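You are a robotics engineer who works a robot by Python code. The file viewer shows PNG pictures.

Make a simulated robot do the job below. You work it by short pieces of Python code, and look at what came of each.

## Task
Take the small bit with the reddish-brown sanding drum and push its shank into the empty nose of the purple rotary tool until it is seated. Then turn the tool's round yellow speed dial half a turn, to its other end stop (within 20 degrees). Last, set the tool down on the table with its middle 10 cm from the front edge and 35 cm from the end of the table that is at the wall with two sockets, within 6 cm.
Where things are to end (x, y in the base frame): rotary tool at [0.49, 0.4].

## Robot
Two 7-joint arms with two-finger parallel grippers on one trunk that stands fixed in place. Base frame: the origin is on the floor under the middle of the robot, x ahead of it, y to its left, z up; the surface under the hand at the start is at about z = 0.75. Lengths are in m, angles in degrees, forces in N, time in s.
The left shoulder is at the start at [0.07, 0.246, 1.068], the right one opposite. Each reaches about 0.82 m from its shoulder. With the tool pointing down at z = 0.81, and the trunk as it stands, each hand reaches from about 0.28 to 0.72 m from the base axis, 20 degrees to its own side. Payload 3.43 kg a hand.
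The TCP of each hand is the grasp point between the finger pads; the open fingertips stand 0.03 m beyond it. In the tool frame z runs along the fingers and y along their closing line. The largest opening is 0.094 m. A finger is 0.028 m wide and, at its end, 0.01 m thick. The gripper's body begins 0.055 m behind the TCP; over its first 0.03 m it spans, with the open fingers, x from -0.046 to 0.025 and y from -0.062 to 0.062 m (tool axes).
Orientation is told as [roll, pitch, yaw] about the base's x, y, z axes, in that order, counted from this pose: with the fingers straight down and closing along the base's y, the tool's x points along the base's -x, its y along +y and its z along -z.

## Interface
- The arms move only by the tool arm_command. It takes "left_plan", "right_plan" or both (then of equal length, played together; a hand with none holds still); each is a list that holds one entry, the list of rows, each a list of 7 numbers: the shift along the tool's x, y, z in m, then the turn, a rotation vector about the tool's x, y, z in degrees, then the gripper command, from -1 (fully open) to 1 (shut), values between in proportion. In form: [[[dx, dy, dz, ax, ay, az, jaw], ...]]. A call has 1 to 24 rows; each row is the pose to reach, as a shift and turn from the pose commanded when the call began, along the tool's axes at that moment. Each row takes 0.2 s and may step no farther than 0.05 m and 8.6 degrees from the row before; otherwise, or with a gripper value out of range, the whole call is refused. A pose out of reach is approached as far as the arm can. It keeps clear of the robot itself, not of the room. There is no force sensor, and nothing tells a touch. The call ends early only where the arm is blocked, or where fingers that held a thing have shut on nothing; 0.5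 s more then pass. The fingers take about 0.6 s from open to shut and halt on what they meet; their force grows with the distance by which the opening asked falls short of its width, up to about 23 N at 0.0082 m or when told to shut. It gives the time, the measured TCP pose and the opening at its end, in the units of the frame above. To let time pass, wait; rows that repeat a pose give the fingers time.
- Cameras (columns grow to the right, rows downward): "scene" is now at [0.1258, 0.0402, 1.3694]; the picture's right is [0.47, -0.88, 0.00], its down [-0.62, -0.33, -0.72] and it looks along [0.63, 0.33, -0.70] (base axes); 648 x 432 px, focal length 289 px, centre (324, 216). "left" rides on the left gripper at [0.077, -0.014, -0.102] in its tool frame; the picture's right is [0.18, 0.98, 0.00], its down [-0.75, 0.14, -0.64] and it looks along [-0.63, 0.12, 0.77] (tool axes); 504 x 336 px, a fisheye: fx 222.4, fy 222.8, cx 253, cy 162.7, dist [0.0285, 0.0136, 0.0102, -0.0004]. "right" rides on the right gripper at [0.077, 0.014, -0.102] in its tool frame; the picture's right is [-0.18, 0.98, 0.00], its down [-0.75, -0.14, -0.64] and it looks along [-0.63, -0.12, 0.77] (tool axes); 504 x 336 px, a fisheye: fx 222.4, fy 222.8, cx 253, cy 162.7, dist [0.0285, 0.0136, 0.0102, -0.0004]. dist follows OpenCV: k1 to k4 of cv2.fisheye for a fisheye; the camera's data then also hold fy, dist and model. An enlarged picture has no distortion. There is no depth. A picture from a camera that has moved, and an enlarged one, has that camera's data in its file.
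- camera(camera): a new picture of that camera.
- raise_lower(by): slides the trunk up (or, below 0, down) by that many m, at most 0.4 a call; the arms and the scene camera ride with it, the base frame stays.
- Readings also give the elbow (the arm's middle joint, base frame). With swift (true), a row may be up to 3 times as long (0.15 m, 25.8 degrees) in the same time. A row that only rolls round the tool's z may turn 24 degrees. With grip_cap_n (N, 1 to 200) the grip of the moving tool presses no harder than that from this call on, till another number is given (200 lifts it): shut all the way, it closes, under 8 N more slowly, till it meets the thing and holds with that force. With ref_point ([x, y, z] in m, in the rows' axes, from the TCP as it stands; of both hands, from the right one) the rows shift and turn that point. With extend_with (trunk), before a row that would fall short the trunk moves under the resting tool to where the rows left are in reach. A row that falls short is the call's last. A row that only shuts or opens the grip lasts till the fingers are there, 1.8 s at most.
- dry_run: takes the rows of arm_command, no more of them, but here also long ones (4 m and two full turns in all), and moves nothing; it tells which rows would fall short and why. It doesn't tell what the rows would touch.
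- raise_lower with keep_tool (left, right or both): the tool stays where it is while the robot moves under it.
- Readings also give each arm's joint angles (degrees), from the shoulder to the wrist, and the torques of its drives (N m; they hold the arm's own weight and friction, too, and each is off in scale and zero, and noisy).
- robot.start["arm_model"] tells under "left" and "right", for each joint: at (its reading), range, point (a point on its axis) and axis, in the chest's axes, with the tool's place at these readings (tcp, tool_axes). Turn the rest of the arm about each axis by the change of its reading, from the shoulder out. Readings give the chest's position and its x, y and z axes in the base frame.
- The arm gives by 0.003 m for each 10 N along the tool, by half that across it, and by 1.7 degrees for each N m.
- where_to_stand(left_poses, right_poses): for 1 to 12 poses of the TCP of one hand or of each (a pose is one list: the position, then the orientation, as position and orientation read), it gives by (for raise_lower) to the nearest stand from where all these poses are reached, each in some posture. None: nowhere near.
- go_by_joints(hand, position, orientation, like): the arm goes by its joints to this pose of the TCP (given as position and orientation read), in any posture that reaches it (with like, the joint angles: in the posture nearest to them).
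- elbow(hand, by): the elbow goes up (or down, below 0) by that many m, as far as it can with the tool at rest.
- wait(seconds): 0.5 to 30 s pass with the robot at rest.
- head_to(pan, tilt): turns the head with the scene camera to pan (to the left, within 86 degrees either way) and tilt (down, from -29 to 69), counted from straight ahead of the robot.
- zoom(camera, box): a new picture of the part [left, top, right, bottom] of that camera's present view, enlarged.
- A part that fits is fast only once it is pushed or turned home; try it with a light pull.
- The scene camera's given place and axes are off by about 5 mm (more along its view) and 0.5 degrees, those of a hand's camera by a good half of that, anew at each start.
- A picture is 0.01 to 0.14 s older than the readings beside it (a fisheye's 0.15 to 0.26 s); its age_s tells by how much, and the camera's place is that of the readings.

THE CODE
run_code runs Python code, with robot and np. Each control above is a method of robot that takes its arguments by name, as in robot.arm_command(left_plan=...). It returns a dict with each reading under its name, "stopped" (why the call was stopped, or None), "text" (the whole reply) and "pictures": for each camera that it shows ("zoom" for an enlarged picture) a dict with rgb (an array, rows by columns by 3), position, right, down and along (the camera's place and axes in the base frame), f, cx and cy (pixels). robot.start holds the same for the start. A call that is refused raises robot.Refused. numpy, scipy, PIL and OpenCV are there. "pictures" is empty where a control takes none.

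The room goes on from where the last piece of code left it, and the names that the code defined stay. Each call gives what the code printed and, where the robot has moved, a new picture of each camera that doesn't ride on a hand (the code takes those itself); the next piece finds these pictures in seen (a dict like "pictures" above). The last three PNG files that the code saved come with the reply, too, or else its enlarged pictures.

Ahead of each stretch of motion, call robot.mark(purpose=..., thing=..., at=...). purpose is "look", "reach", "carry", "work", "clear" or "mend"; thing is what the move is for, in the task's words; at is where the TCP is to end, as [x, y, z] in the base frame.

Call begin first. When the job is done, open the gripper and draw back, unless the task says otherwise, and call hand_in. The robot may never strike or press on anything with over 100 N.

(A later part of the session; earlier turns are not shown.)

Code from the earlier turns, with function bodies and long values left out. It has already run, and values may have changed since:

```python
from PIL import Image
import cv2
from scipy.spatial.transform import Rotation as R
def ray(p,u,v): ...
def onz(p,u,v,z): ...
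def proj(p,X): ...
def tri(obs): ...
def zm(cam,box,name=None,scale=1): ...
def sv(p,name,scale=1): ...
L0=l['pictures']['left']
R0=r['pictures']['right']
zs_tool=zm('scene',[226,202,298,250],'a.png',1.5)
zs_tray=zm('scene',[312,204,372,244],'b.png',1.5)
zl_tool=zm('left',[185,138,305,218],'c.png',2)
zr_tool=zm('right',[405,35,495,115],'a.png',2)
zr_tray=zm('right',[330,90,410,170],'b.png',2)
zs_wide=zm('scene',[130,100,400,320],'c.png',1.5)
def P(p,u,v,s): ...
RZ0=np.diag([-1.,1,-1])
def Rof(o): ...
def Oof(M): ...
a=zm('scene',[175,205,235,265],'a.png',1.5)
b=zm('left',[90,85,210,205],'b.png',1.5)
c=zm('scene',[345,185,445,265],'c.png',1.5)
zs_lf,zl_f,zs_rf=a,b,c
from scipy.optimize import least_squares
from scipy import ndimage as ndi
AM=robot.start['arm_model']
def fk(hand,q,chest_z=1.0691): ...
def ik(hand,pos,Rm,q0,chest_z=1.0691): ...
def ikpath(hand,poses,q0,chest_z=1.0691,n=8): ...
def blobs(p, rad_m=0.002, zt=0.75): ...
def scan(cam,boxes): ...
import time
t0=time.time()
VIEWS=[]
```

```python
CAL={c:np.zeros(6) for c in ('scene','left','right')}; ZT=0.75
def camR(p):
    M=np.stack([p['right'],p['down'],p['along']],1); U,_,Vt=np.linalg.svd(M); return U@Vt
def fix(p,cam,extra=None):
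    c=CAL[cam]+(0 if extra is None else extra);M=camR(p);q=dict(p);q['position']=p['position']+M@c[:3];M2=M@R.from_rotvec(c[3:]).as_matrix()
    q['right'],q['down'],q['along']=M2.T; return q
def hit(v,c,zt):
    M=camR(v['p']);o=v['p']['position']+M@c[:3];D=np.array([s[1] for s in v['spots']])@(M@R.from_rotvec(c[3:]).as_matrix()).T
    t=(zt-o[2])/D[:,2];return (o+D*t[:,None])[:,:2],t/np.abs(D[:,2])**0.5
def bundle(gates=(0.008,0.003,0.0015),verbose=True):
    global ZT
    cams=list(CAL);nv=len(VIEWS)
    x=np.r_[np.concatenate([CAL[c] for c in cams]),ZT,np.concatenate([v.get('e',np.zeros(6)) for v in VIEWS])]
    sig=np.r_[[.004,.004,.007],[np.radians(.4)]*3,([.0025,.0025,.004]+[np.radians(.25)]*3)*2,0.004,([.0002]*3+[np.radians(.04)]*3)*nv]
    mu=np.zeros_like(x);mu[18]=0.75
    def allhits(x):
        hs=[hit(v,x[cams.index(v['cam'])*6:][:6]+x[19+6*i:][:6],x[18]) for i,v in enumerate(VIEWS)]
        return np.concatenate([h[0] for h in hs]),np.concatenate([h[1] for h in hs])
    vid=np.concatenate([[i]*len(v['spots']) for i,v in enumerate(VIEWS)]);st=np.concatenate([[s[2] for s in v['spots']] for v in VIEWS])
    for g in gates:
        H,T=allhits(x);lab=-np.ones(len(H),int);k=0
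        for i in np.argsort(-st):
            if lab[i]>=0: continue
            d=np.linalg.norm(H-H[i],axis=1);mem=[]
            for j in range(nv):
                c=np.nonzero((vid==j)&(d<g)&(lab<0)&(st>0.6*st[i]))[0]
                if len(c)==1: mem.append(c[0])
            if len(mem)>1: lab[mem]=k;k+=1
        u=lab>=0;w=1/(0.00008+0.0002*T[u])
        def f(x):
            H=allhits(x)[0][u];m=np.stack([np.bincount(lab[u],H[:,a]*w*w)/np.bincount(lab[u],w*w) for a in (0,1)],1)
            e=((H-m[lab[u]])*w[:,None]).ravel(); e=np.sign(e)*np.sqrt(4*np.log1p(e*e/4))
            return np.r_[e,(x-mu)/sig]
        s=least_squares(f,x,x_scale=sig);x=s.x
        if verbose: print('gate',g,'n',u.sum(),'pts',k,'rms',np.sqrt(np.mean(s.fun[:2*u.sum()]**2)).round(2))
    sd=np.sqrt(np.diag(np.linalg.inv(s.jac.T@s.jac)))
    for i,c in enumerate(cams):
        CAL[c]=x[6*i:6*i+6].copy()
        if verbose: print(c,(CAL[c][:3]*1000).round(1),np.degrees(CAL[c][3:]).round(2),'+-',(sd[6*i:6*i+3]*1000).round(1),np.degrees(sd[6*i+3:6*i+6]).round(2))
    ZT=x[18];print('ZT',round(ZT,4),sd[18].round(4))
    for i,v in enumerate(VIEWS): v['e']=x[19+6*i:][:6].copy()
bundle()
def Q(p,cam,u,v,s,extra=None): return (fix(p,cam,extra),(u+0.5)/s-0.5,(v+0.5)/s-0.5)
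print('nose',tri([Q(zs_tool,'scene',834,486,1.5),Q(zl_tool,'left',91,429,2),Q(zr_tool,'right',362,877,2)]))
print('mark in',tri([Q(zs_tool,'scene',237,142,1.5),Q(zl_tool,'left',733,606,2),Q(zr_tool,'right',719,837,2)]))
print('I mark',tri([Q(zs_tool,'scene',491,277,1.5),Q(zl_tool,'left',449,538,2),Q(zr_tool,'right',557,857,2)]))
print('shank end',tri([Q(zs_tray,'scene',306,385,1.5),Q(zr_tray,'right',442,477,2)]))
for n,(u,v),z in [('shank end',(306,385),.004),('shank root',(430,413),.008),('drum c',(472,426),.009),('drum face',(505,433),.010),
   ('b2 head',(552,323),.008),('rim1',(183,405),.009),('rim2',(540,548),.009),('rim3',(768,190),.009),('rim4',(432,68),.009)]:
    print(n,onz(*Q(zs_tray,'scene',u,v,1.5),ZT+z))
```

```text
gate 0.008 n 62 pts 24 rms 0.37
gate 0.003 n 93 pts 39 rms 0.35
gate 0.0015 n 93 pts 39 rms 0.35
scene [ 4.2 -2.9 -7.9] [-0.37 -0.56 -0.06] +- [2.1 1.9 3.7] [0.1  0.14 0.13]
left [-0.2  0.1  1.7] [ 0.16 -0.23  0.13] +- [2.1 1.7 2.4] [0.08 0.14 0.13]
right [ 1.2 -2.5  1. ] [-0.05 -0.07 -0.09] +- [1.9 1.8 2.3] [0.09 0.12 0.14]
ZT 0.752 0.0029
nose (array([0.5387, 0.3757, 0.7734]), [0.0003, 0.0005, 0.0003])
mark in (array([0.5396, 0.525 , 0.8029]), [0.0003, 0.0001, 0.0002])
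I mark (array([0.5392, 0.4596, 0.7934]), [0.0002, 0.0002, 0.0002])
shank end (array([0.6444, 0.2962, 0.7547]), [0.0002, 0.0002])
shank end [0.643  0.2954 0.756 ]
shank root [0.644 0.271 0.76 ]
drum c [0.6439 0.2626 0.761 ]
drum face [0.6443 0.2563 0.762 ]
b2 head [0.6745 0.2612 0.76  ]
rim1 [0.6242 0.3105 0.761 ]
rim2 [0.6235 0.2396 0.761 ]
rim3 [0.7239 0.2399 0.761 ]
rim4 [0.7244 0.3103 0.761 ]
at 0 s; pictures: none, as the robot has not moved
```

```python
from scipy.interpolate import PchipInterpolator
CMD={h:dict(p=np.array(robot.start[h+'_position']),M=Rof([0,0,0]),j=-1.0) for h in ('left','right')}
def jaw(w): return float(np.clip(1-2*w/0.094,-1,1))
def path(hand,wps,n,ease=True):
    # wps: list of (pos, orient or matrix, jaw or None); smooth path through them
    c=CMD[hand];Ps=[c['p']];Ms=[c['M']];J=[c['j']]
    for w in wps:
        Ps.append(np.array(w[0],float));o=np.array(w[1],float) if w[1] is not None else Ms[-1]
        Ms.append(o if o.shape==(3,3) else Rof(o));J.append(J[-1] if len(w)<3 or w[2] is None else w[2])
    rv=[R.from_matrix(Ms[i+1]@Ms[i].T).as_rotvec() for i in range(len(wps))]
    L=np.array([max(np.linalg.norm(Ps[i+1]-Ps[i])/0.05,np.degrees(np.linalg.norm(rv[i]))/8.6,1e-3) for i in range(len(wps))])
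    if len(L)>1: L=L+0.7
    s=np.r_[0,np.cumsum(L)]/L.sum();t=np.arange(1,n+1)/n
    if ease and n>3:
        v=np.minimum(1,np.minimum(np.arange(1,n+1),np.arange(n,0,-1))/min(3,n/2));t=np.cumsum(v)/v.sum()
    t=np.clip(t,0,1);Pp=PchipInterpolator(s,np.array(Ps))(t);out=[]
    for k,tk in enumerate(t):
        i=min(np.searchsorted(s,tk,side='right')-1,len(wps)-1);a=(tk-s[i])/(s[i+1]-s[i])
        out.append((Pp[k],R.from_rotvec(rv[i]*a).as_matrix()@Ms[i],J[i]+a*(J[i+1]-J[i])))
    return out
def rows(hand,pp):
    c=CMD[hand]
    return [[*map(float,c['M'].T@(p-c['p'])),*map(float,np.degrees(R.from_matrix(c['M'].T@M).as_rotvec())),float(np.clip(j,-1,1))] for p,M,j in pp]
LAST=robot.start
def go(left=None,right=None,dry=False,**kw):
    global LAST
    a={}
    if left: a['left_plan']=[rows('left',left)]
    if right: a['right_plan']=[rows('right',right)]
    if dry:
        print(robot.dry_run(**a)['text']);return
    r=robot.arm_command(**a,**kw);LAST=r
    for h,pp in (('left',left),('right',right)):
        if pp:
            CMD[h]=dict(p=pp[-1][0].copy(),M=pp[-1][1].copy(),j=pp[-1][2])
            print(h,'cmd',CMD[h]['p'],Oof(CMD[h]['M']).round(1),'meas',r[h+'_position'],r[h+'_orientation'],'open',r[h+'_opening'],'\n  q',r[h+'_joint angles'],'tau',r[h+'_joint torques'])
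    print('stopped',r['stopped'],'clock',r['clock'],'chest',r['chest position'])
    if r['stopped']: print(r['text'])
    return r
pp=path('left',[([0.645,0.257,0.835],[0,0,90],jaw(0.022))],14)
go(left=pp,dry=True)
print(np.round(rows('left',pp),3))
```

```text
every row is in reach
[[ -0.009  -0.005   0.004   0.      0.     -2.5    -0.957]
 [ -0.027  -0.016   0.012   0.      0.     -7.5    -0.872]
 [ -0.053  -0.032   0.024   0.      0.    -15.     -0.745]
 [ -0.08   -0.048   0.036   0.      0.    -22.5    -0.617]
 [ -0.106  -0.065   0.048   0.      0.    -30.     -0.489]
 [ -0.133  -0.081   0.06    0.      0.    -37.5    -0.362]
 [ -0.159  -0.097   0.072   0.      0.    -45.     -0.234]
 [ -0.186  -0.113   0.084   0.      0.    -52.5    -0.106]
 [ -0.213  -0.129   0.096   0.      0.    -60.      0.021]
 [ -0.239  -0.145   0.108   0.      0.    -67.5     0.149]
 [ -0.266  -0.161   0.121   0.      0.    -75.      0.277]
 [ -0.292  -0.178   0.133   0.      0.    -82.5     0.404]
 [ -0.31   -0.188   0.141   0.      0.    -87.5     0.489]
 [ -0.319  -0.194   0.145   0.      0.    -90.      0.532]]
at 0 s; pictures: scene
```

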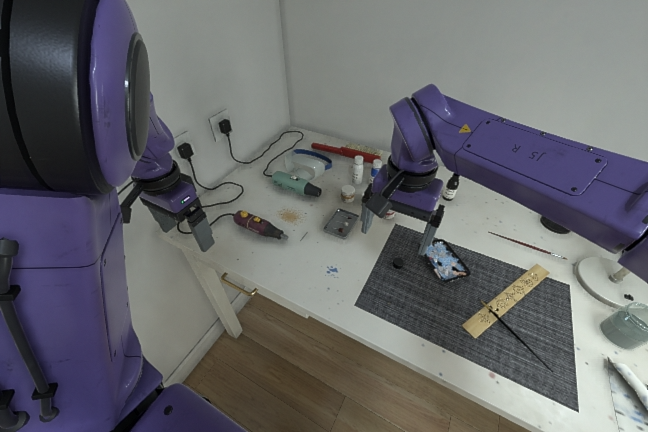

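```python
n0_l=zm('left',[180,150,220,190]); n0_s=zm('scene',[266,222,308,250]); n0_r=zm('right',[405,60,435,90]); n0_s2=zm('scene',[326,220,353,238])
d0_r=zm('right',[468,64,494,90]); d0_l=zm('left',[250,165,294,209])
robot.mark(purpose='reach',thing='small bit with the reddish-brown sanding drum',at=[0.645,0.257,0.835])
go(left=pp)
L1=robot.camera(camera='left')['pictures']['left']; sv(L1,'a.png',2)
u,v=proj(fix(L1,'left'),[0.644,0.27,0.76]);print(u,v)
z1=zm('left',[u-60,v-50,u+60,v+70],'b.png',2)
```

```text
left cmd [0.645 0.257 0.835] [ 0.  0. 90.] meas [0.6455, 0.2563, 0.8342] [0.0, -0.2, 90.0] open 0.021 
  q [113.7, -11.4, -21.9, 56.8, 48.0, -72.7, 97.4] tau [12.61, 0.33, -3.58, -8.59, 0.11, -0.09, 0.01]
stopped None clock 3.5 chest [-0.0003, -0.0001, 1.069]
254.18420646298725 115.47846770860531
at 4 s; pictures: scene, a.png, b.png
```

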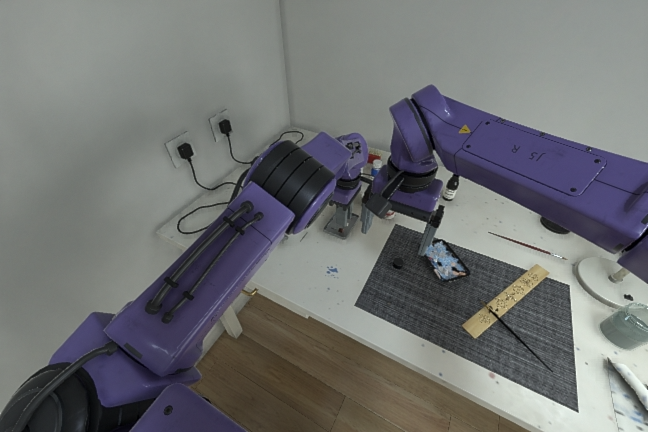

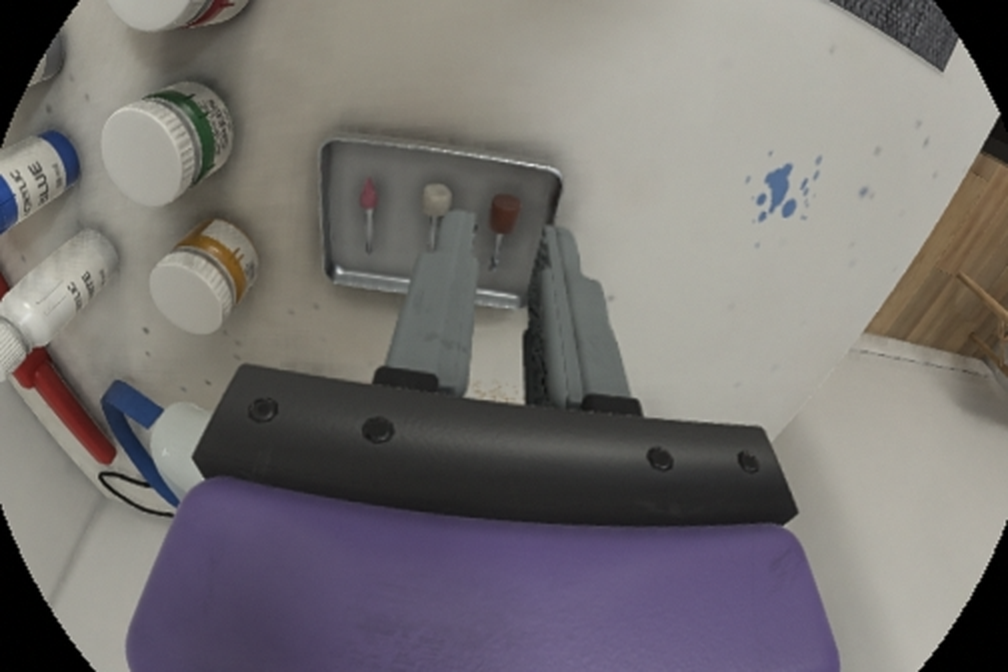

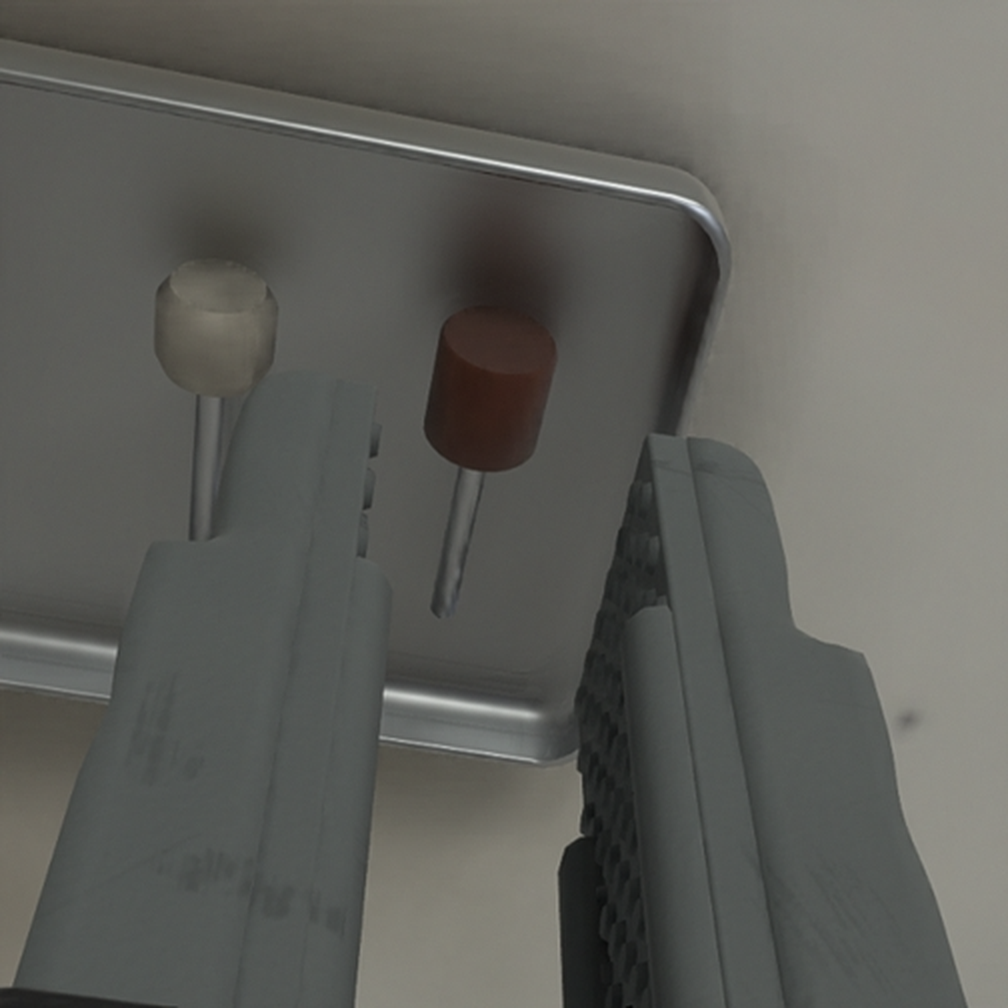

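```python
VIEWS.append(scan('left',[[340,40,440,140],[380,0,480,100],[280,100,400,220],[40,130,140,230],[280,20,380,120]]))
print(len(VIEWS[-1]['spots']))
bundle(gates=(0.004,0.002,0.0012))
s1=zm('scene',[312,200,372,240],'a.png',1.5)
R1=robot.camera(camera='right')['pictures']['right']; sv(R1,'b.png',2)
POSE1=(np.array(LAST['left_position']),Rof(LAST['left_orientation']))
print(L1['position'], POSE1[0]+POSE1[1]@[0.077,-0.014,-0.102])
print(POSE1[1].T@(L1['position']-POSE1[0]), Rof(robot.start['left_orientation']).T@(L0['position']-robot.start['left_position']))
print(POSE1[1].T@camR(L1), Rof(robot.start['left_orientation']).T@camR(L0))
print({k:v for k,v in s1.items() if k!='rgb'})
```

```text
15
gate 0.004 n 93 pts 39 rms 0.35
gate 0.002 n 93 pts 39 rms 0.35
gate 0.0012 n 93 pts 39 rms 0.35
scene [ 4.2 -2.9 -7.9] [-0.37 -0.56 -0.06] +- [2.1 1.9 3.7] [0.1  0.14 0.13]
left [-0.2  0.1  1.7] [ 0.16 -0.23  0.13] +- [2.1 1.7 2.4] [0.08 0.14 0.13]
right [ 1.2 -2.5  1. ] [-0.05 -0.07 -0.09] +- [1.9 1.8 2.3] [0.09 0.12 0.14]
ZT 0.752 0.0029
[0.6611 0.1775 0.9363] [0.6595 0.1789 0.9359]
[ 0.0784 -0.0156 -0.1024] [ 0.0766 -0.0136 -0.1019]
[[ 0.1832 -0.7525 -0.6325]
 [ 0.9831  0.141   0.117 ]
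 [ 0.0012 -0.6433  0.7656]] [[ 0.1831 -0.7529 -0.6322]
 [ 0.9831  0.1422  0.1154]
 [ 0.003  -0.6426  0.7662]]
{'position': array([0.1258, 0.0401, 1.3703]), 'right': array([ 0.4675, -0.884 ,  0.    ]), 'down': array([-0.6168, -0.3262, -0.7163]), 'along': array([ 0.6332,  0.3349, -0.6978]), 'f': 3120.7, 'cx': 129.6, 'cy': 172.8, 'age_s': 0.114}
at 4 s; pictures: a.png, b.png
```

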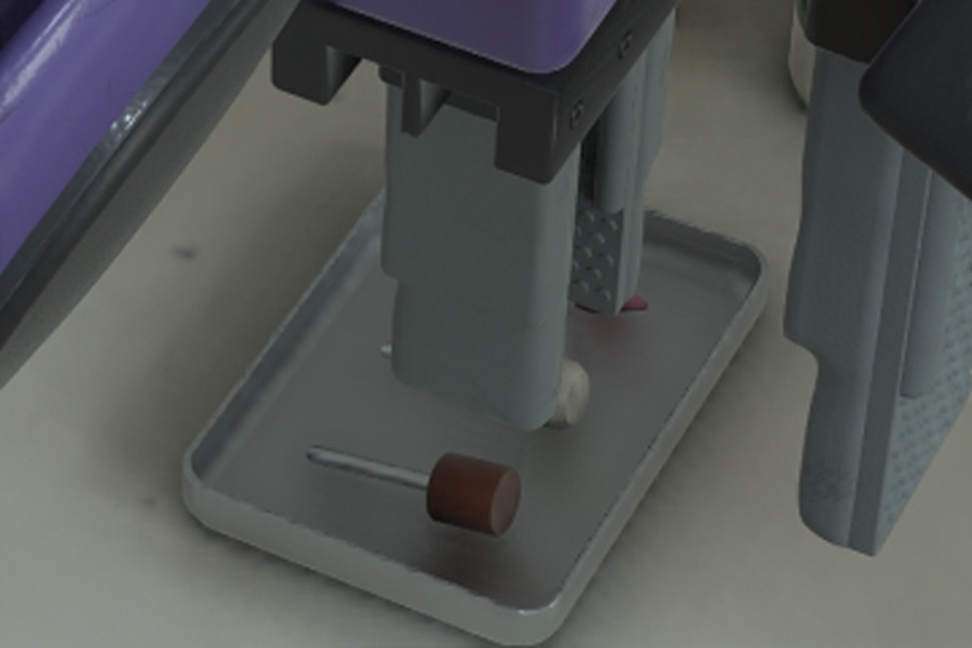

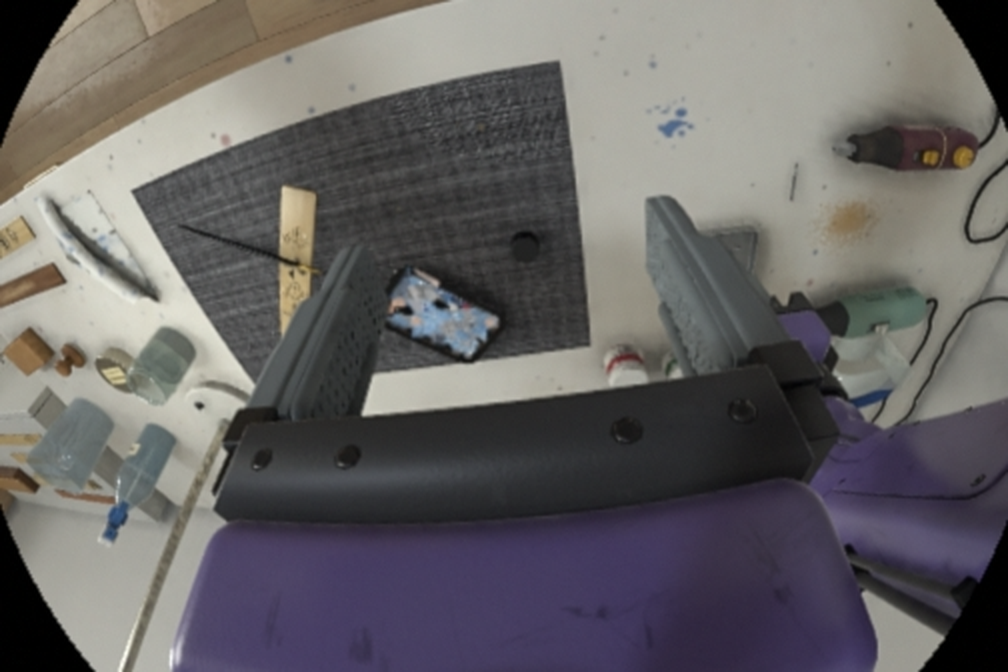

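```python
v=VIEWS[-1]
H=hit(v,CAL['left'],ZT)[0]; Hs=hit(VIEWS[0],CAL['scene'],ZT)[0]
for h,s in zip(H,v['spots']):
    d=Hs-h;i=np.argmin(np.linalg.norm(d,axis=1));print(h,round(s[2],2),d[i]*1000,round(VIEWS[0]['spots'][i][2],2))
print(v['p'])
for k in range(4):
    rr=robot.camera(camera='left');print(rr['pictures']['left']['position'],rr['pictures']['left']['along'],rr.get('left_position'))
```

```text
[0.4679 0.2076] 0.13 [-5.4684  0.7917] 0.13
[0.4729 0.1852] 0.07 [-5.4618  0.7741] 0.07
[0.4977 0.2321] 0.07 [-4.6316  0.9635] 0.07
[0.5168 0.2541] 0.06 [-4.6526  0.9819] 0.06
[0.5336 0.2074] 0.06 [-4.5658  0.8696] 0.06
[0.5394 0.2227] 0.08 [-4.6465  0.941 ] 0.08
[0.4228 0.1817] 0.05 [-5.6671  0.8308] 0.05
[0.4427 0.1689] 0.09 [-5.6063  0.825 ] 0.09
[0.4543 0.1627] 0.06 [-5.5987  0.7503] 0.06
[0.5242 0.1529] 0.04 [-5.479   0.6513] 0.04
[0.7976 0.3756] 0.06 [-4.5175  1.9391] 0.06
[0.8355 0.422 ] 0.18 [-15.9111  13.0501] 0.11
[0.8626 0.4367] 0.1 [-43.0436  -1.6601] 0.11
[0.8748 0.3792] 0.24 [-73.8997  -9.4072] 0.07
[0.8836 0.4036] 0.17 [-64.0049  31.4165] 0.11
{'position': array([0.6611, 0.1775, 0.9363]), 'right': array([-0.9831, -0.1832, -0.0018]), 'down': array([-0.1411,  0.7503,  0.6459]), 'along': array([-0.117 ,  0.6352, -0.7634]), 'f': 803.9, 'cx': -92.1, 'cy': 660.4, 'age_s': 0.205}
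[0.6611 0.1775 0.9363] [-0.117   0.6352 -0.7634] None
[0.6611 0.1775 0.9363] [-0.117   0.6352 -0.7634] None
[0.6611 0.1775 0.9363] [-0.117   0.6352 -0.7634] None
[0.6611 0.1775 0.9363] [-0.117   0.6352 -0.7634] None
at 4 s; pictures: none, as the robot has not moved
```

```python
def cdir(p,u,v,s):
    u=(u+0.5)/s-0.5;v=(v+0.5)/s-0.5;d=np.array([(u-p['cx'])/p['f'],(v-p['cy'])/p['f'],1]);return d/np.linalg.norm(d)
def orth(M):
    U,_,Vt=np.linalg.svd(M);return U@Vt
HC={'left':(np.array([0.077,-0.0142,-0.1021]),orth(np.array([[0.1831,-0.7527,-0.6323],[0.9831,0.1413,0.1166],[0.0014,-0.643,0.7659]]))),
    'right':(np.array([0.077,0.0142,-0.1021]),orth(np.array([[-0.1831,-0.7527,-0.6323],[0.9831,-0.1413,-0.1166],[-0.0014,-0.643,0.7659]])))}
FING=[(cdir(z1,651,434,2),+1,0.021),(cdir(z1,379,386,2),-1,0.021),(cdir(zl_f,611,169,1.5),-1,0.094)]
FP=np.array([0.0135,0.0007,0.030])
def bundle(gates=(0.008,0.003,0.0015),verbose=True):
    global ZT,FP
    cams=list(CAL);nv=len(VIEWS)
    x=np.r_[np.concatenate([CAL[c] for c in cams]),ZT,np.concatenate([v.get('e',np.zeros(6)) for v in VIEWS]),FP]
    sig=np.r_[[.004,.004,.007],[np.radians(.4)]*3,([.0025,.0025,.004]+[np.radians(.25)]*3)*2,0.004,([.0007]*3+[np.radians(.06)]*3)*nv,[.001,.001,.0007]]
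    mu=np.zeros_like(x);mu[18]=0.75;mu[-3:]=[0.0135,0.0007,0.030]
    def allhits(x):
        hs=[hit(v,x[cams.index(v['cam'])*6:][:6]+x[19+6*i:][:6],x[18]) for i,v in enumerate(VIEWS)]
        return np.concatenate([h[0] for h in hs]),np.concatenate([h[1] for h in hs])
    vid=np.concatenate([[i]*len(v['spots']) for i,v in enumerate(VIEWS)]);st=np.concatenate([[s[2] for s in v['spots']] for v in VIEWS])
    for g in gates:
        H,T=allhits(x);lab=-np.ones(len(H),int);k=0
        for i in np.argsort(-st):
            if lab[i]>=0: continue
            d=np.linalg.norm(H-H[i],axis=1);mem=[]
            for j in range(nv):
                c=np.nonzero((vid==j)&(d<g)&(lab<0)&(st>0.6*st[i]))[0]
                if len(c)==1: mem.append(c[0])
            if len(mem)>1: lab[mem]=k;k+=1
        u=lab>=0;w=1/(0.00004+0.0001*T[u])
        def f(x):
            H=allhits(x)[0][u];m=np.stack([np.bincount(lab[u],H[:,a]*w*w)/np.bincount(lab[u],w*w) for a in (0,1)],1)
            e=((H-m[lab[u]])*w[:,None]).ravel(); e=np.sign(e)*np.sqrt(4*np.log1p(e*e/4))
            t,M=HC['left'];o=t+M@x[6:9];M2=M@R.from_rotvec(x[9:12]).as_matrix();ef=[]
            for d,sg,wd in FING:
                X=M2.T@(np.array([x[-3],sg*(wd/2+x[-2]),x[-1]])-o);ef+=list((X-d*(X@d))[:2]/0.0003)
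            return np.r_[e,ef,(x-mu)/sig]
        s=least_squares(f,x,x_scale=sig);x=s.x
        if verbose: print('gate',g,'n',u.sum(),np.bincount(vid[u]),'pts',k,'rms',np.sqrt(np.mean(s.fun[:2*u.sum()]**2)).round(2))
    sd=np.sqrt(np.diag(np.linalg.inv(s.jac.T@s.jac)))
    for i,c in enumerate(cams):
        CAL[c]=x[6*i:6*i+6].copy()
        if verbose: print(c,(CAL[c][:3]*1000).round(1),np.degrees(CAL[c][3:]).round(2),'+-',(sd[6*i:6*i+3]*1000).round(1),np.degrees(sd[6*i+3:6*i+6]).round(2))
    ZT=x[18];FP=x[-3:].copy();print('ZT',round(ZT,4),sd[18].round(4),'FP',FP)
    for i,v in enumerate(VIEWS):
        v['e']=x[19+6*i:][:6].copy()
        if verbose: print('  view',i,(v['e'][:3]*1000).round(1),np.degrees(v['e'][3:]).round(2))
bundle()
def V(i,p,u,v,s): return (fix(p,VIEWS[i]['cam'],VIEWS[i]['e']),(u+0.5)/s-0.5,(v+0.5)/s-0.5)
print('nose',tri([V(0,zs_tool,834,486,1.5),V(1,zl_tool,91,429,2),V(2,zr_tool,362,877,2)]))
print('shank end',tri([V(0,zs_tray,306,385,1.5),V(2,zr_tray,442,477,2),V(3,z1,441,615,2)]))
print('drum face',tri([V(0,zs_tray,505,434,1.5),V(3,z1,499,340,2)]))
print('b2 face',tri([V(0,zs_tray,577,330,1.5),V(3,z1,217,286,2)]))
for uv in [(0,72),(400,141),(670,194),(728,270),(690,420),(530,760),(400,742)]: print(onz(*V(3,z1,*uv,2),ZT+0.009))
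for uv in [(200,428),(350,483),(500,540),(570,515),(660,370),(755,220),(195,372),(410,85)]: print(onz(*V(0,zs_tray,*uv,1.5),ZT+0.009))
```

```text
gate 0.008 n 87 [30 17 29 11] pts 31 rms 1.01
gate 0.003 n 105 [39 17 38 11] pts 40 rms 0.77
gate 0.0015 n 103 [38 17 38 10] pts 39 rms 0.72
scene [ 5.5 -3.6 -9.5] [-0.42 -0.59 -0.05] +- [1.4 1.3 2.5] [0.08 0.1  0.1 ]
left [1.2 0.1 2.6] [ 0.27 -0.25  0.18] +- [0.3 0.8 1.3] [0.06 0.09 0.09]
right [ 0.3 -1.4  2.3] [ 0.   -0.06 -0.09] +- [1.3 1.1 1.5] [0.07 0.09 0.1 ]
ZT 0.7494 0.0013 FP [0.0129 0.0008 0.0299]
  view 0 [ 0.2 -0.1 -0.1] [-0.01 -0.01 -0.  ]
  view 1 [-0.1  0.2  0. ] [-0.05 -0.02 -0.05]
  view 2 [ 0.  -0.1  0.1] [ 0.   -0.   -0.01]
  view 3 [0.2 0.1 0.2] [0.06 0.01 0.06]
nose (array([0.5406, 0.3763, 0.7708]), [0.0003, 0.0006, 0.0003])
shank end (array([0.6457, 0.2956, 0.7534]), [0.0002, 0.0003, 0.0001])
drum face (array([0.6456, 0.2557, 0.7605]), [0.0, 0.0])
b2 face (array([0.6758, 0.2556, 0.7595]), [0.0, 0.0])
[0.6984 0.2382 0.7584]
[0.659  0.2378 0.7584]
[0.6311 0.2381 0.7584]
[0.6231 0.2447 0.7584]
[0.6228 0.2621 0.7584]
[0.6312 0.3123 0.7584]
[0.6482 0.3125 0.7584]
[0.623  0.3054 0.7584]
[0.6239 0.2757 0.7584]
[0.6243 0.2464 0.7584]
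[0.6353 0.238  0.7584]
[0.6747 0.2385 0.7584]
[0.7182 0.2386 0.7584]
[0.6347 0.3128 0.7584]
[0.7209 0.3121 0.7584]
at 4 s; pictures: none, as the robot has not moved
```

```python
def bestpose(hand,p,rd=None,extra=None):
    rd=rd or LAST;t,M=HC[hand];Mc=camR(p)@M.T
    Ms=[Mc,Rof(rd[hand+'_orientation'])];Mm=orth(sum(Ms))
    Ps=[p['position']-Mm@t,np.array(rd[hand+'_position']),CMD[hand]['p'] if extra is None else np.array(extra)]
    return np.mean(Ps,0),Mm
def setpose(p,hand,pose):
    t,M=HC[hand];q=dict(p);q['position']=pose[0]+pose[1]@t;q['right'],q['down'],q['along']=(pose[1]@M).T;return q
VIEWS[1]['pose']=bestpose('left',L0,robot.start,np.array(AM['left']['tcp'])+[0,0,1.0688])
VIEWS[2]['pose']=bestpose('right',R0,robot.start,np.array(AM['right']['tcp'])+[0,0,1.0688])
VIEWS[3]['pose']=bestpose('left',L1)
for i in (1,2,3): VIEWS[i]['p']=setpose(VIEWS[i]['p'],VIEWS[i]['cam'],VIEWS[i]['pose']);print(VIEWS[i]['pose'][0])
bundle(gates=(0.005,0.002,0.0015))
def VP(i,p):
    q=dict(p)
    for k in ('position','right','down','along'): q[k]=VIEWS[i]['p'][k]
    return fix(q,VIEWS[i]['cam'],VIEWS[i]['e'])
def V(i,p,u,v,s): return (VP(i,p),(u+0.5)/s-0.5,(v+0.5)/s-0.5)
def tcp_eff(i):
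    h=VIEWS[i]['cam'];q=VP(i,VIEWS[i]['p']);t,M=HC[h];t2=t+M@CAL[h][:3];M2=M@R.from_rotvec(CAL[h][3:]).as_matrix()
    Mt=camR(q)@M2.T;return q['position']-Mt@t2,Mt
print('nose',tri([V(0,zs_tool,834,486,1.5),V(1,zl_tool,91,429,2),V(2,zr_tool,362,877,2)]))
SE=tri([V(0,zs_tray,306,385,1.5),V(2,zr_tray,442,477,2),V(3,z1,441,615,2)]);print('shank end',SE)
DF=tri([V(0,zs_tray,505,434,1.5),V(3,z1,499,340,2)]);print('drum face',DF)
print('tcp',tcp_eff(3)[0],Oof(tcp_eff(3)[1]))
for uv in [(400,151),(670,203),(718,270),(680,420)]: print('inner rim',onz(*V(3,z1,*uv,2),ZT+0.009))
```

```text
[0.3263 0.4509 0.9796]
[0.4807 0.0863 1.0164]
[0.6458 0.2561 0.8346]
gate 0.005 n 101 [37 17 36 11] pts 38 rms 0.78
gate 0.002 n 105 [39 17 38 11] pts 40 rms 0.77
gate 0.0015 n 103 [38 17 38 10] pts 39 rms 0.72
scene [ 5.3 -3.2 -9.2] [-0.4  -0.63 -0.07] +- [1.4 1.3 2.5] [0.08 0.1  0.1 ]
left [1.2 0.  2.2] [ 0.29 -0.22  0.14] +- [0.3 0.8 1.3] [0.06 0.09 0.09]
right [ 0.6 -1.1  2.5] [-0.01 -0.03 -0.12] +- [1.3 1.1 1.5] [0.07 0.09 0.1 ]
ZT 0.75 0.0013 FP [0.0132 0.0009 0.03  ]
  view 0 [ 0.2 -0.1 -0.1] [-0.01 -0.01 -0.  ]
  view 1 [0.1 0.1 0.2] [-0.05 -0.03 -0.06]
  view 2 [ 0.  -0.1  0.1] [-0.   -0.   -0.01]
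  view 3 [0.2 0.1 0. ] [0.06 0.02 0.07]
nose (array([0.5396, 0.3765, 0.7714]), [0.0004, 0.0006, 0.0003])
shank end (array([0.6446, 0.296 , 0.754 ]), [0.0002, 0.0003, 0.0001])
drum face (array([0.6445, 0.2562, 0.7611]), [0.0, 0.0])
tcp [0.6455 0.2559 0.8345] [ 0.0549 -0.1393 89.9623]
inner rim [0.6577 0.2393 0.759 ]
inner rim [0.6298 0.2395 0.759 ]
inner rim [0.6231 0.2454 0.759 ]
inner rim [0.6228 0.2628 0.759 ]
at 4 s; pictures: none, as the robot has not moved
```

```python
robot.mark(purpose='reach',thing='small bit with the reddish-brown sanding drum',at=[0.6445,0.2577,0.7845])
pp=path('left',[([0.6445,0.2577,0.7845],[0,0,90],jaw(0.0185))],5)
pp=[(p,M,jaw(0.0185)) for p,M,j in pp]
go(left=pp)
z2=zm('left',[194,85,314,205],'a.png',2)
s2=zm('scene',[312,204,372,244],'b.png',1.5)
```

```text
left cmd [0.6445 0.2577 0.7845] [ 0.  0. 90.] meas [0.6449, 0.2587, 0.7834] [0.1, -0.2, 90.0] open 0.0181 
  q [107.5, -10.6, -21.8, 54.3, 46.9, -68.0, 95.9] tau [12.18, 0.8, -3.2, -8.4, 0.14, -0.09, 0.02]
stopped None clock 5.0 chest [-0.0002, -0.0001, 1.069]
at 5 s; pictures: scene, a.png, b.png
```

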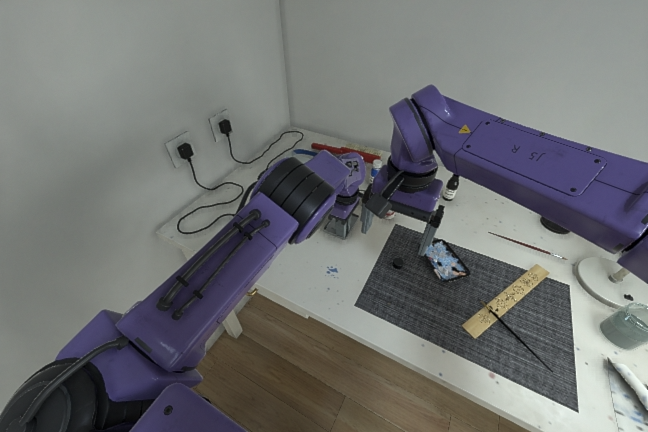

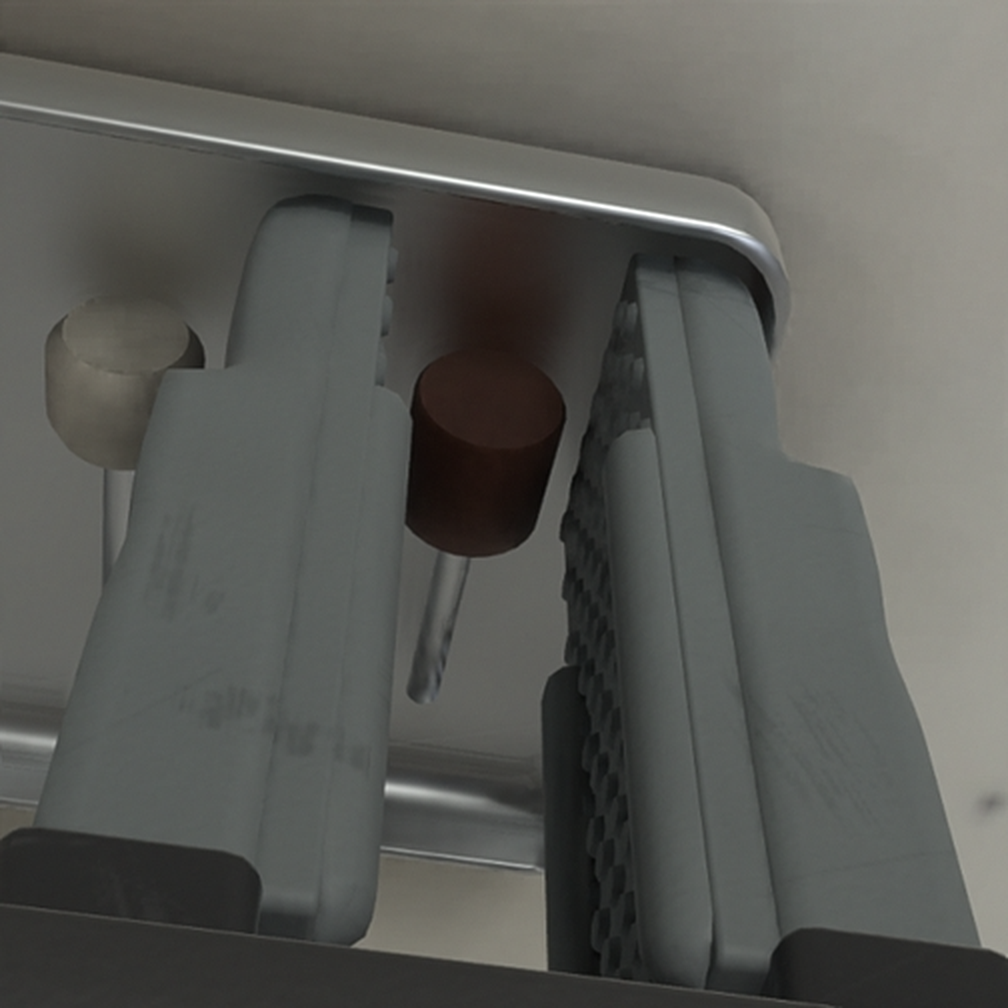

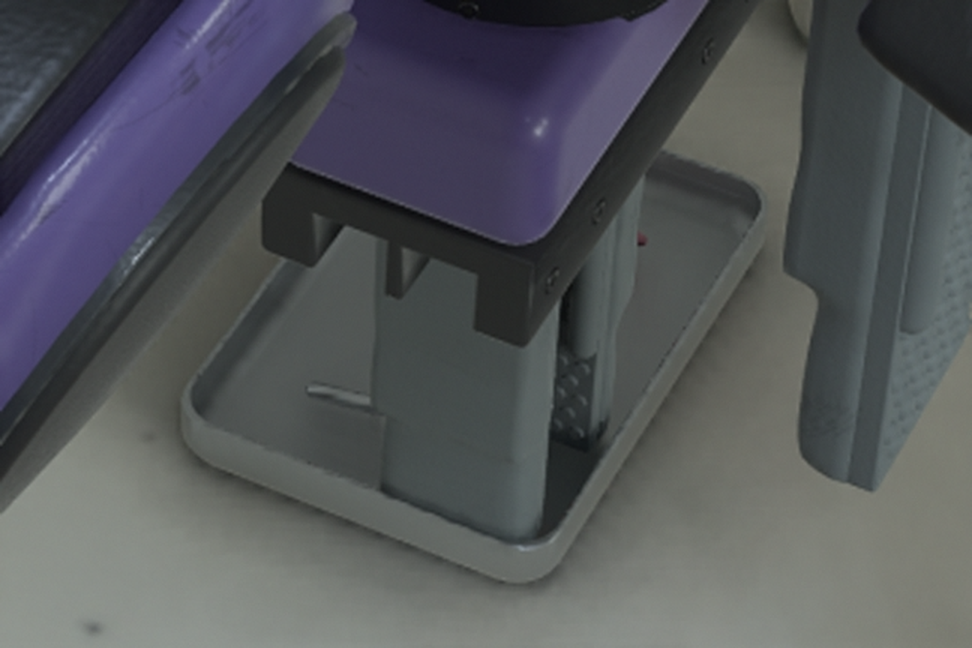

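```python
def addview(hand,boxes):
    v=scan(hand,boxes);v['pose']=bestpose(hand,v['p']);v['p']=setpose(v['p'],hand,v['pose']);VIEWS.append(v);print('spots',len(v['spots']));return len(VIEWS)-1
addview('left',[[340,100,440,200],[390,40,480,130],[280,120,400,240],[30,150,130,250],[420,60,490,130]])
bundle(gates=(0.004,0.0015))
print('tcp',tcp_eff(4)[0],Oof(tcp_eff(4)[1]))
SE=tri([V(0,zs_tray,306,385,1.5),V(2,zr_tray,442,477,2),V(3,z1,441,615,2),V(4,z2,422,700,2)]);print('shank end',SE)
DF=tri([V(0,zs_tray,505,434,1.5),V(3,z1,499,340,2),V(4,z2,491,399,2)]);print('drum face',DF)
pt,Mt=tcp_eff(4);SEt=Mt.T@(SE[0]-pt);DFt=Mt.T@(DF[0]-pt);print('in tool',SEt,DFt,np.degrees(np.arctan2((SEt-DFt)[2],-(SEt-DFt)[0])))
c=CMD['left'];go(left=[(c['p'],c['M'],1.0)],grip_cap_n=200)
z3=zm('left',[194,85,314,205],'a.png',2)
s3=zm('scene',[312,204,372,244],'b.png',1.5)
```

```text
spots 12
gate 0.004 n 111 [39 17 38 11  6] pts 40 rms 0.78
gate 0.0015 n 120 [39 17 38 14 12] pts 44 rms 0.78
scene [  5.7  -2.8 -10.6] [-0.39 -0.64 -0.07] +- [1.3 1.3 2.4] [0.07 0.1  0.1 ]
left [1.2 0.  1.6] [ 0.33 -0.18  0.14] +- [0.3 0.8 1.2] [0.06 0.08 0.08]
right [-0.  -1.2  2.4] [-0.02 -0.01 -0.12] +- [1.2 1.1 1.5] [0.07 0.09 0.1 ]
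ZT 0.7491 0.0012 FP [0.0135 0.0009 0.03  ]
  view 0 [ 0.2 -0.1 -0.1] [-0.01 -0.01 -0.  ]
  view 1 [ 0.2 -0.1  0.3] [-0.07 -0.03 -0.06]
  view 2 [-0.  -0.1  0.1] [-0.   -0.   -0.01]
  view 3 [-0.3 -0.4  1.1] [0.08 0.06 0.05]
  view 4 [ 0.5  0.5 -1.4] [ 0.01 -0.04  0.02]
tcp [0.6449 0.257  0.7855] [ 0.0621 -0.1727 89.9444]
shank end (array([0.6447, 0.2958, 0.7538]), [0.0003, 0.0003, 0.0002, 0.0003])
drum face (array([0.6448, 0.2561, 0.7606]), [0.0001, 0.0001, 0.0002])
in tool [-0.0387  0.0002  0.0318] [0.001  0.0001 0.0248] 10.005256794907615
left cmd [0.6445 0.2577 0.7845] [ 0.  0. 90.] meas [0.6449, 0.2586, 0.7836] [0.0, -0.2, 90.0] open 0.0107 
  q [107.5, -10.6, -21.8, 54.2, 46.9, -68.1, 95.9] tau [11.95, 1.13, -3.52, -8.55, 0.11, -0.14, 0.05]
stopped None clock 5.5 chest [-0.0004, -0.0002, 1.069]
at 6 s; pictures: scene, a.png, b.png
```

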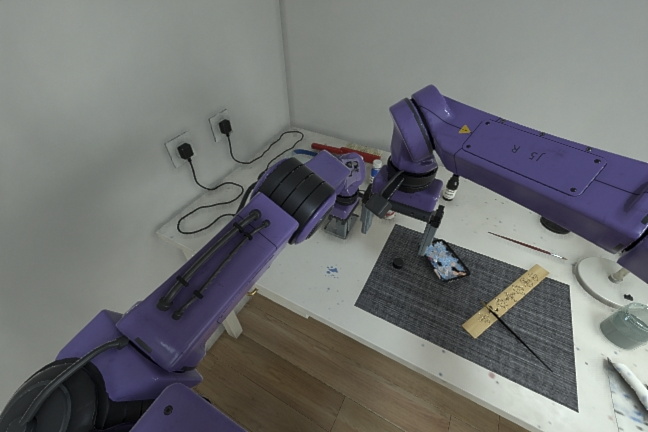

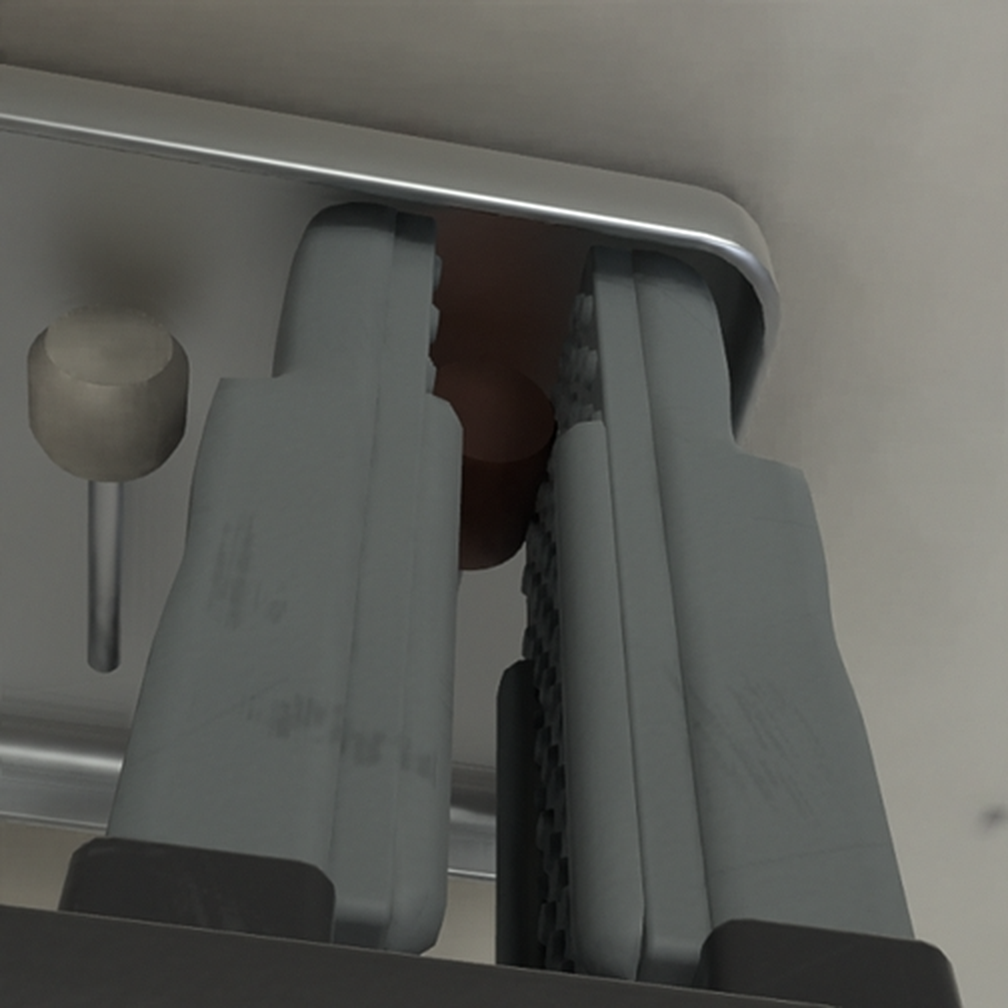

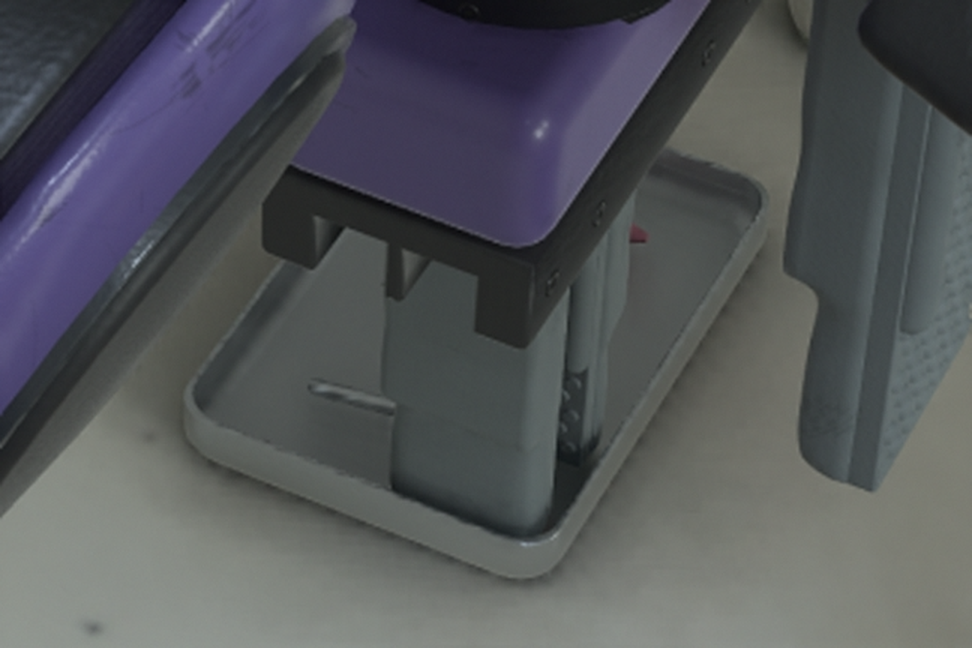

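```python
qr=LAST['right_joint angles']
for ps in [[0.31,0.24,0.85,0,-45,90],[0.35,0.22,0.85,0,-45,70],[0.37,0.2,0.85,0,-45,60],[0.38,0.2,0.85,0,-40,50],[0.36,0.17,0.85,0,-45,60],[0.44,0.17,0.787,0,-45,75],[0.45,0.22,0.787,0,-45,75],[0.46,0.12,0.787,0,-45,90],[0.46,0.18,0.787,0,-45,90]]:
    ikpath('right',[ps],qr); print('   ',robot.where_to_stand(right_poses=[ps])['text'])
    go(right=path('right',[(ps[:3],ps[3:])],14),dry=True)
```

```text
[0.31, 0.24, 0.85, 0, -45, 90] [  92.   -1.   75.  103.   60.   37. -163.] err 0.0 elbow [ 0.36 -0.21  1.07]
    by: 0.0
every row is in reach
[0.35, 0.22, 0.85, 0, -45, 70] [  96.    0.   72.  106.   39.   45. -132.] err 0.0 elbow [ 0.36 -0.22  1.09]
    by: 0.0
every row is in reach
[0.37, 0.2, 0.85, 0, -45, 60] [  99.    1.   70.  109.   33.   51. -121.] err 0.0 elbow [ 0.36 -0.22  1.1 ]
    by: 0.0
every row is in reach
[0.38, 0.2, 0.85, 0, -40, 50] [ 104.   -4.   70.  105.   39.   58. -117.] err 0.0 elbow [ 0.35 -0.2   1.13]
    by: 0.0
right hand would fall short: row 6, 7, 8, 9, 10, 11, 12, 13, 14 (row 6: the arm would meet the other arm; short by 0.01 m and 3.0 degrees; another posture of the arm reaches the last pose; with extend_with the robot looks for a place from which the rows are in reach)
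[0.36, 0.17, 0.85, 0, -45, 60] [  99.    6.   70.  116.   29.   53. -119.] err 0.0 elbow [ 0.36 -0.25  1.11]
    by: 0.0
every row is in reach
[0.44, 0.17, 0.787, 0, -45, 75] [  87.   10.   69.   95.   58.   30. -162.] err 0.0 elbow [ 0.36 -0.27  1.04]
    by: 0.0
every row is in reach
[0.45, 0.22, 0.787, 0, -45, 75] [  85.    0.   71.   84.   63.   31. -167.] err 0.0 elbow [ 0.36 -0.22  1.03]
    by: 0.0
every row is in reach
[0.46, 0.12, 0.787, 0, -45, 90] [ 119.  -10.   30.   92.   70.  -27. -121.] err 25.7 elbow [ 0.33 -0.18  1.18]
    by: 0.0
right hand would fall short: row 10, 11, 12, 13, 14 (row 10: joint 7 at its end (1 is at the shoulder); short by 0.009 m and 4.0 degrees; another posture of the arm reaches the last pose; with extend_with the robot looks for a place from which the rows are in reach)
[0.46, 0.18, 0.787, 0, -45, 90] [ 104.   -2.   50.   92.   90.    5. -171.] err 40.8 elbow [ 0.35 -0.22  1.12]
    by: -0.1
right hand would fall short: row 10, 11, 12, 13, 14 (row 10: joint 7 at its end (1 is at the shoulder); short by 0.006 m and 3.0 degrees; another posture of the arm reaches the last pose; with extend_with the robot looks for a place from which the rows are in reach)
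at 6 s; pictures: scene
```

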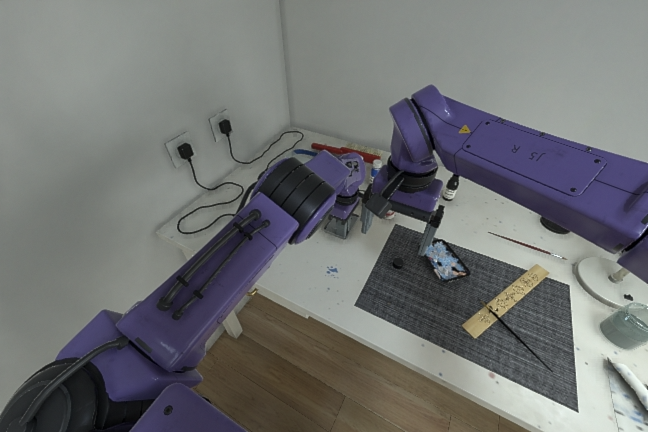

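```python
NOSE=tri([V(0,zs_tool,834,486,1.5),V(1,zl_tool,91,429,2),V(2,zr_tool,362,877,2)]);print('nose',NOSE)
print('cord',tri([V(0,zs_tool,86,169,1.5),V(1,zl_tool,925,537,2)]))
print('mark in',tri([V(0,zs_tool,237,142,1.5),V(1,zl_tool,733,606,2),V(2,zr_tool,719,837,2)]))
print('mark out',tri([V(0,zs_tool,210,132,1.5),V(1,zl_tool,764,608,2),V(2,zr_tool,739,832,2)]))
print('I',tri([V(0,zs_tool,491,277,1.5),V(1,zl_tool,449,538,2),V(2,zr_tool,557,857,2)]))
print('dial top',tri([V(0,zs_tool,242,146,1.5),V(1,zl_tool,727,601,2)]))
def ony(p,u,v,ax,val):
    o,d=ray(p,u,v); return o+d*(val-o[ax])/d[ax]
for nm,uv in [('tip',(91,429)),('nut base',(168,432)),('flare',(198,440)),('body front',(390,464)),('ring',(622,497)),('tail',(852,524)),('grommet',(925,537))]:
    print(nm,ony(*V(1,zl_tool,*uv,2),0,NOSE[0][0]))
def mont(ps,name,h=500):
    ims=[Image.fromarray(p['rgb']) for p in ps];ims=[i.resize((int(i.width*h/i.height),h),Image.LANCZOS) for i in ims]
    W=Image.new('RGB',(sum(i.width for i in ims),h));x=0
    for i in ims: W.paste(i,(x,0));x+=i.width
    W.save(name)
mont([n0_l,n0_r],'a.png',504);sv(n0_s,'b.png',1.5);mont([d0_l,d0_r],'c.png',504)
Mi=Rof([0,-10,90]);tip=np.array([-0.0387,0,0.0315])
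pre=NOSE[0]-Mi@tip+[0,-0.008,0];print(pre,Mi@(SEt-DFt))
pl=path('left',[([0.643,0.259,0.815],[0,0,90]),([0.555,0.305,0.815],[0,-9,90]),(pre,[0,-10,90])],16)
pr=path('right',[([0.33,0.25,0.84],[0,-45,80],jaw(0.03))],16)
go(left=pl,right=pr,dry=True)
```

```text
nose (array([0.5397, 0.3767, 0.7706]), [0.0004, 0.0006, 0.0003])
cord (array([0.5395, 0.5771, 0.7701]), [0.0001, 0.0001])
mark in (array([0.5406, 0.5272, 0.8005]), [0.0003, 0.0001, 0.0002])
mark out (array([0.5394, 0.534 , 0.8012]), [0.0006, 0.0003, 0.0004])
I (array([0.5402, 0.4613, 0.7909]), [0.0001, 0.0002, 0.0002])
dial top (array([0.5406, 0.526 , 0.7993]), [0.0001, 0.0001])
tip [0.5397 0.3769 0.7715]
nut base [0.5397 0.3941 0.769 ]
flare [0.5397 0.4012 0.7703]
body front [0.5397 0.4461 0.7697]
ring [0.5397 0.5018 0.7703]
tail [0.5397 0.5589 0.7689]
grommet [0.5397 0.5772 0.7701]
[0.5397 0.3251 0.7949] [-0.0001  0.0403 -0.    ]
every row is in reach
at 6 s; pictures: scene, a.png, b.png, c.png
```

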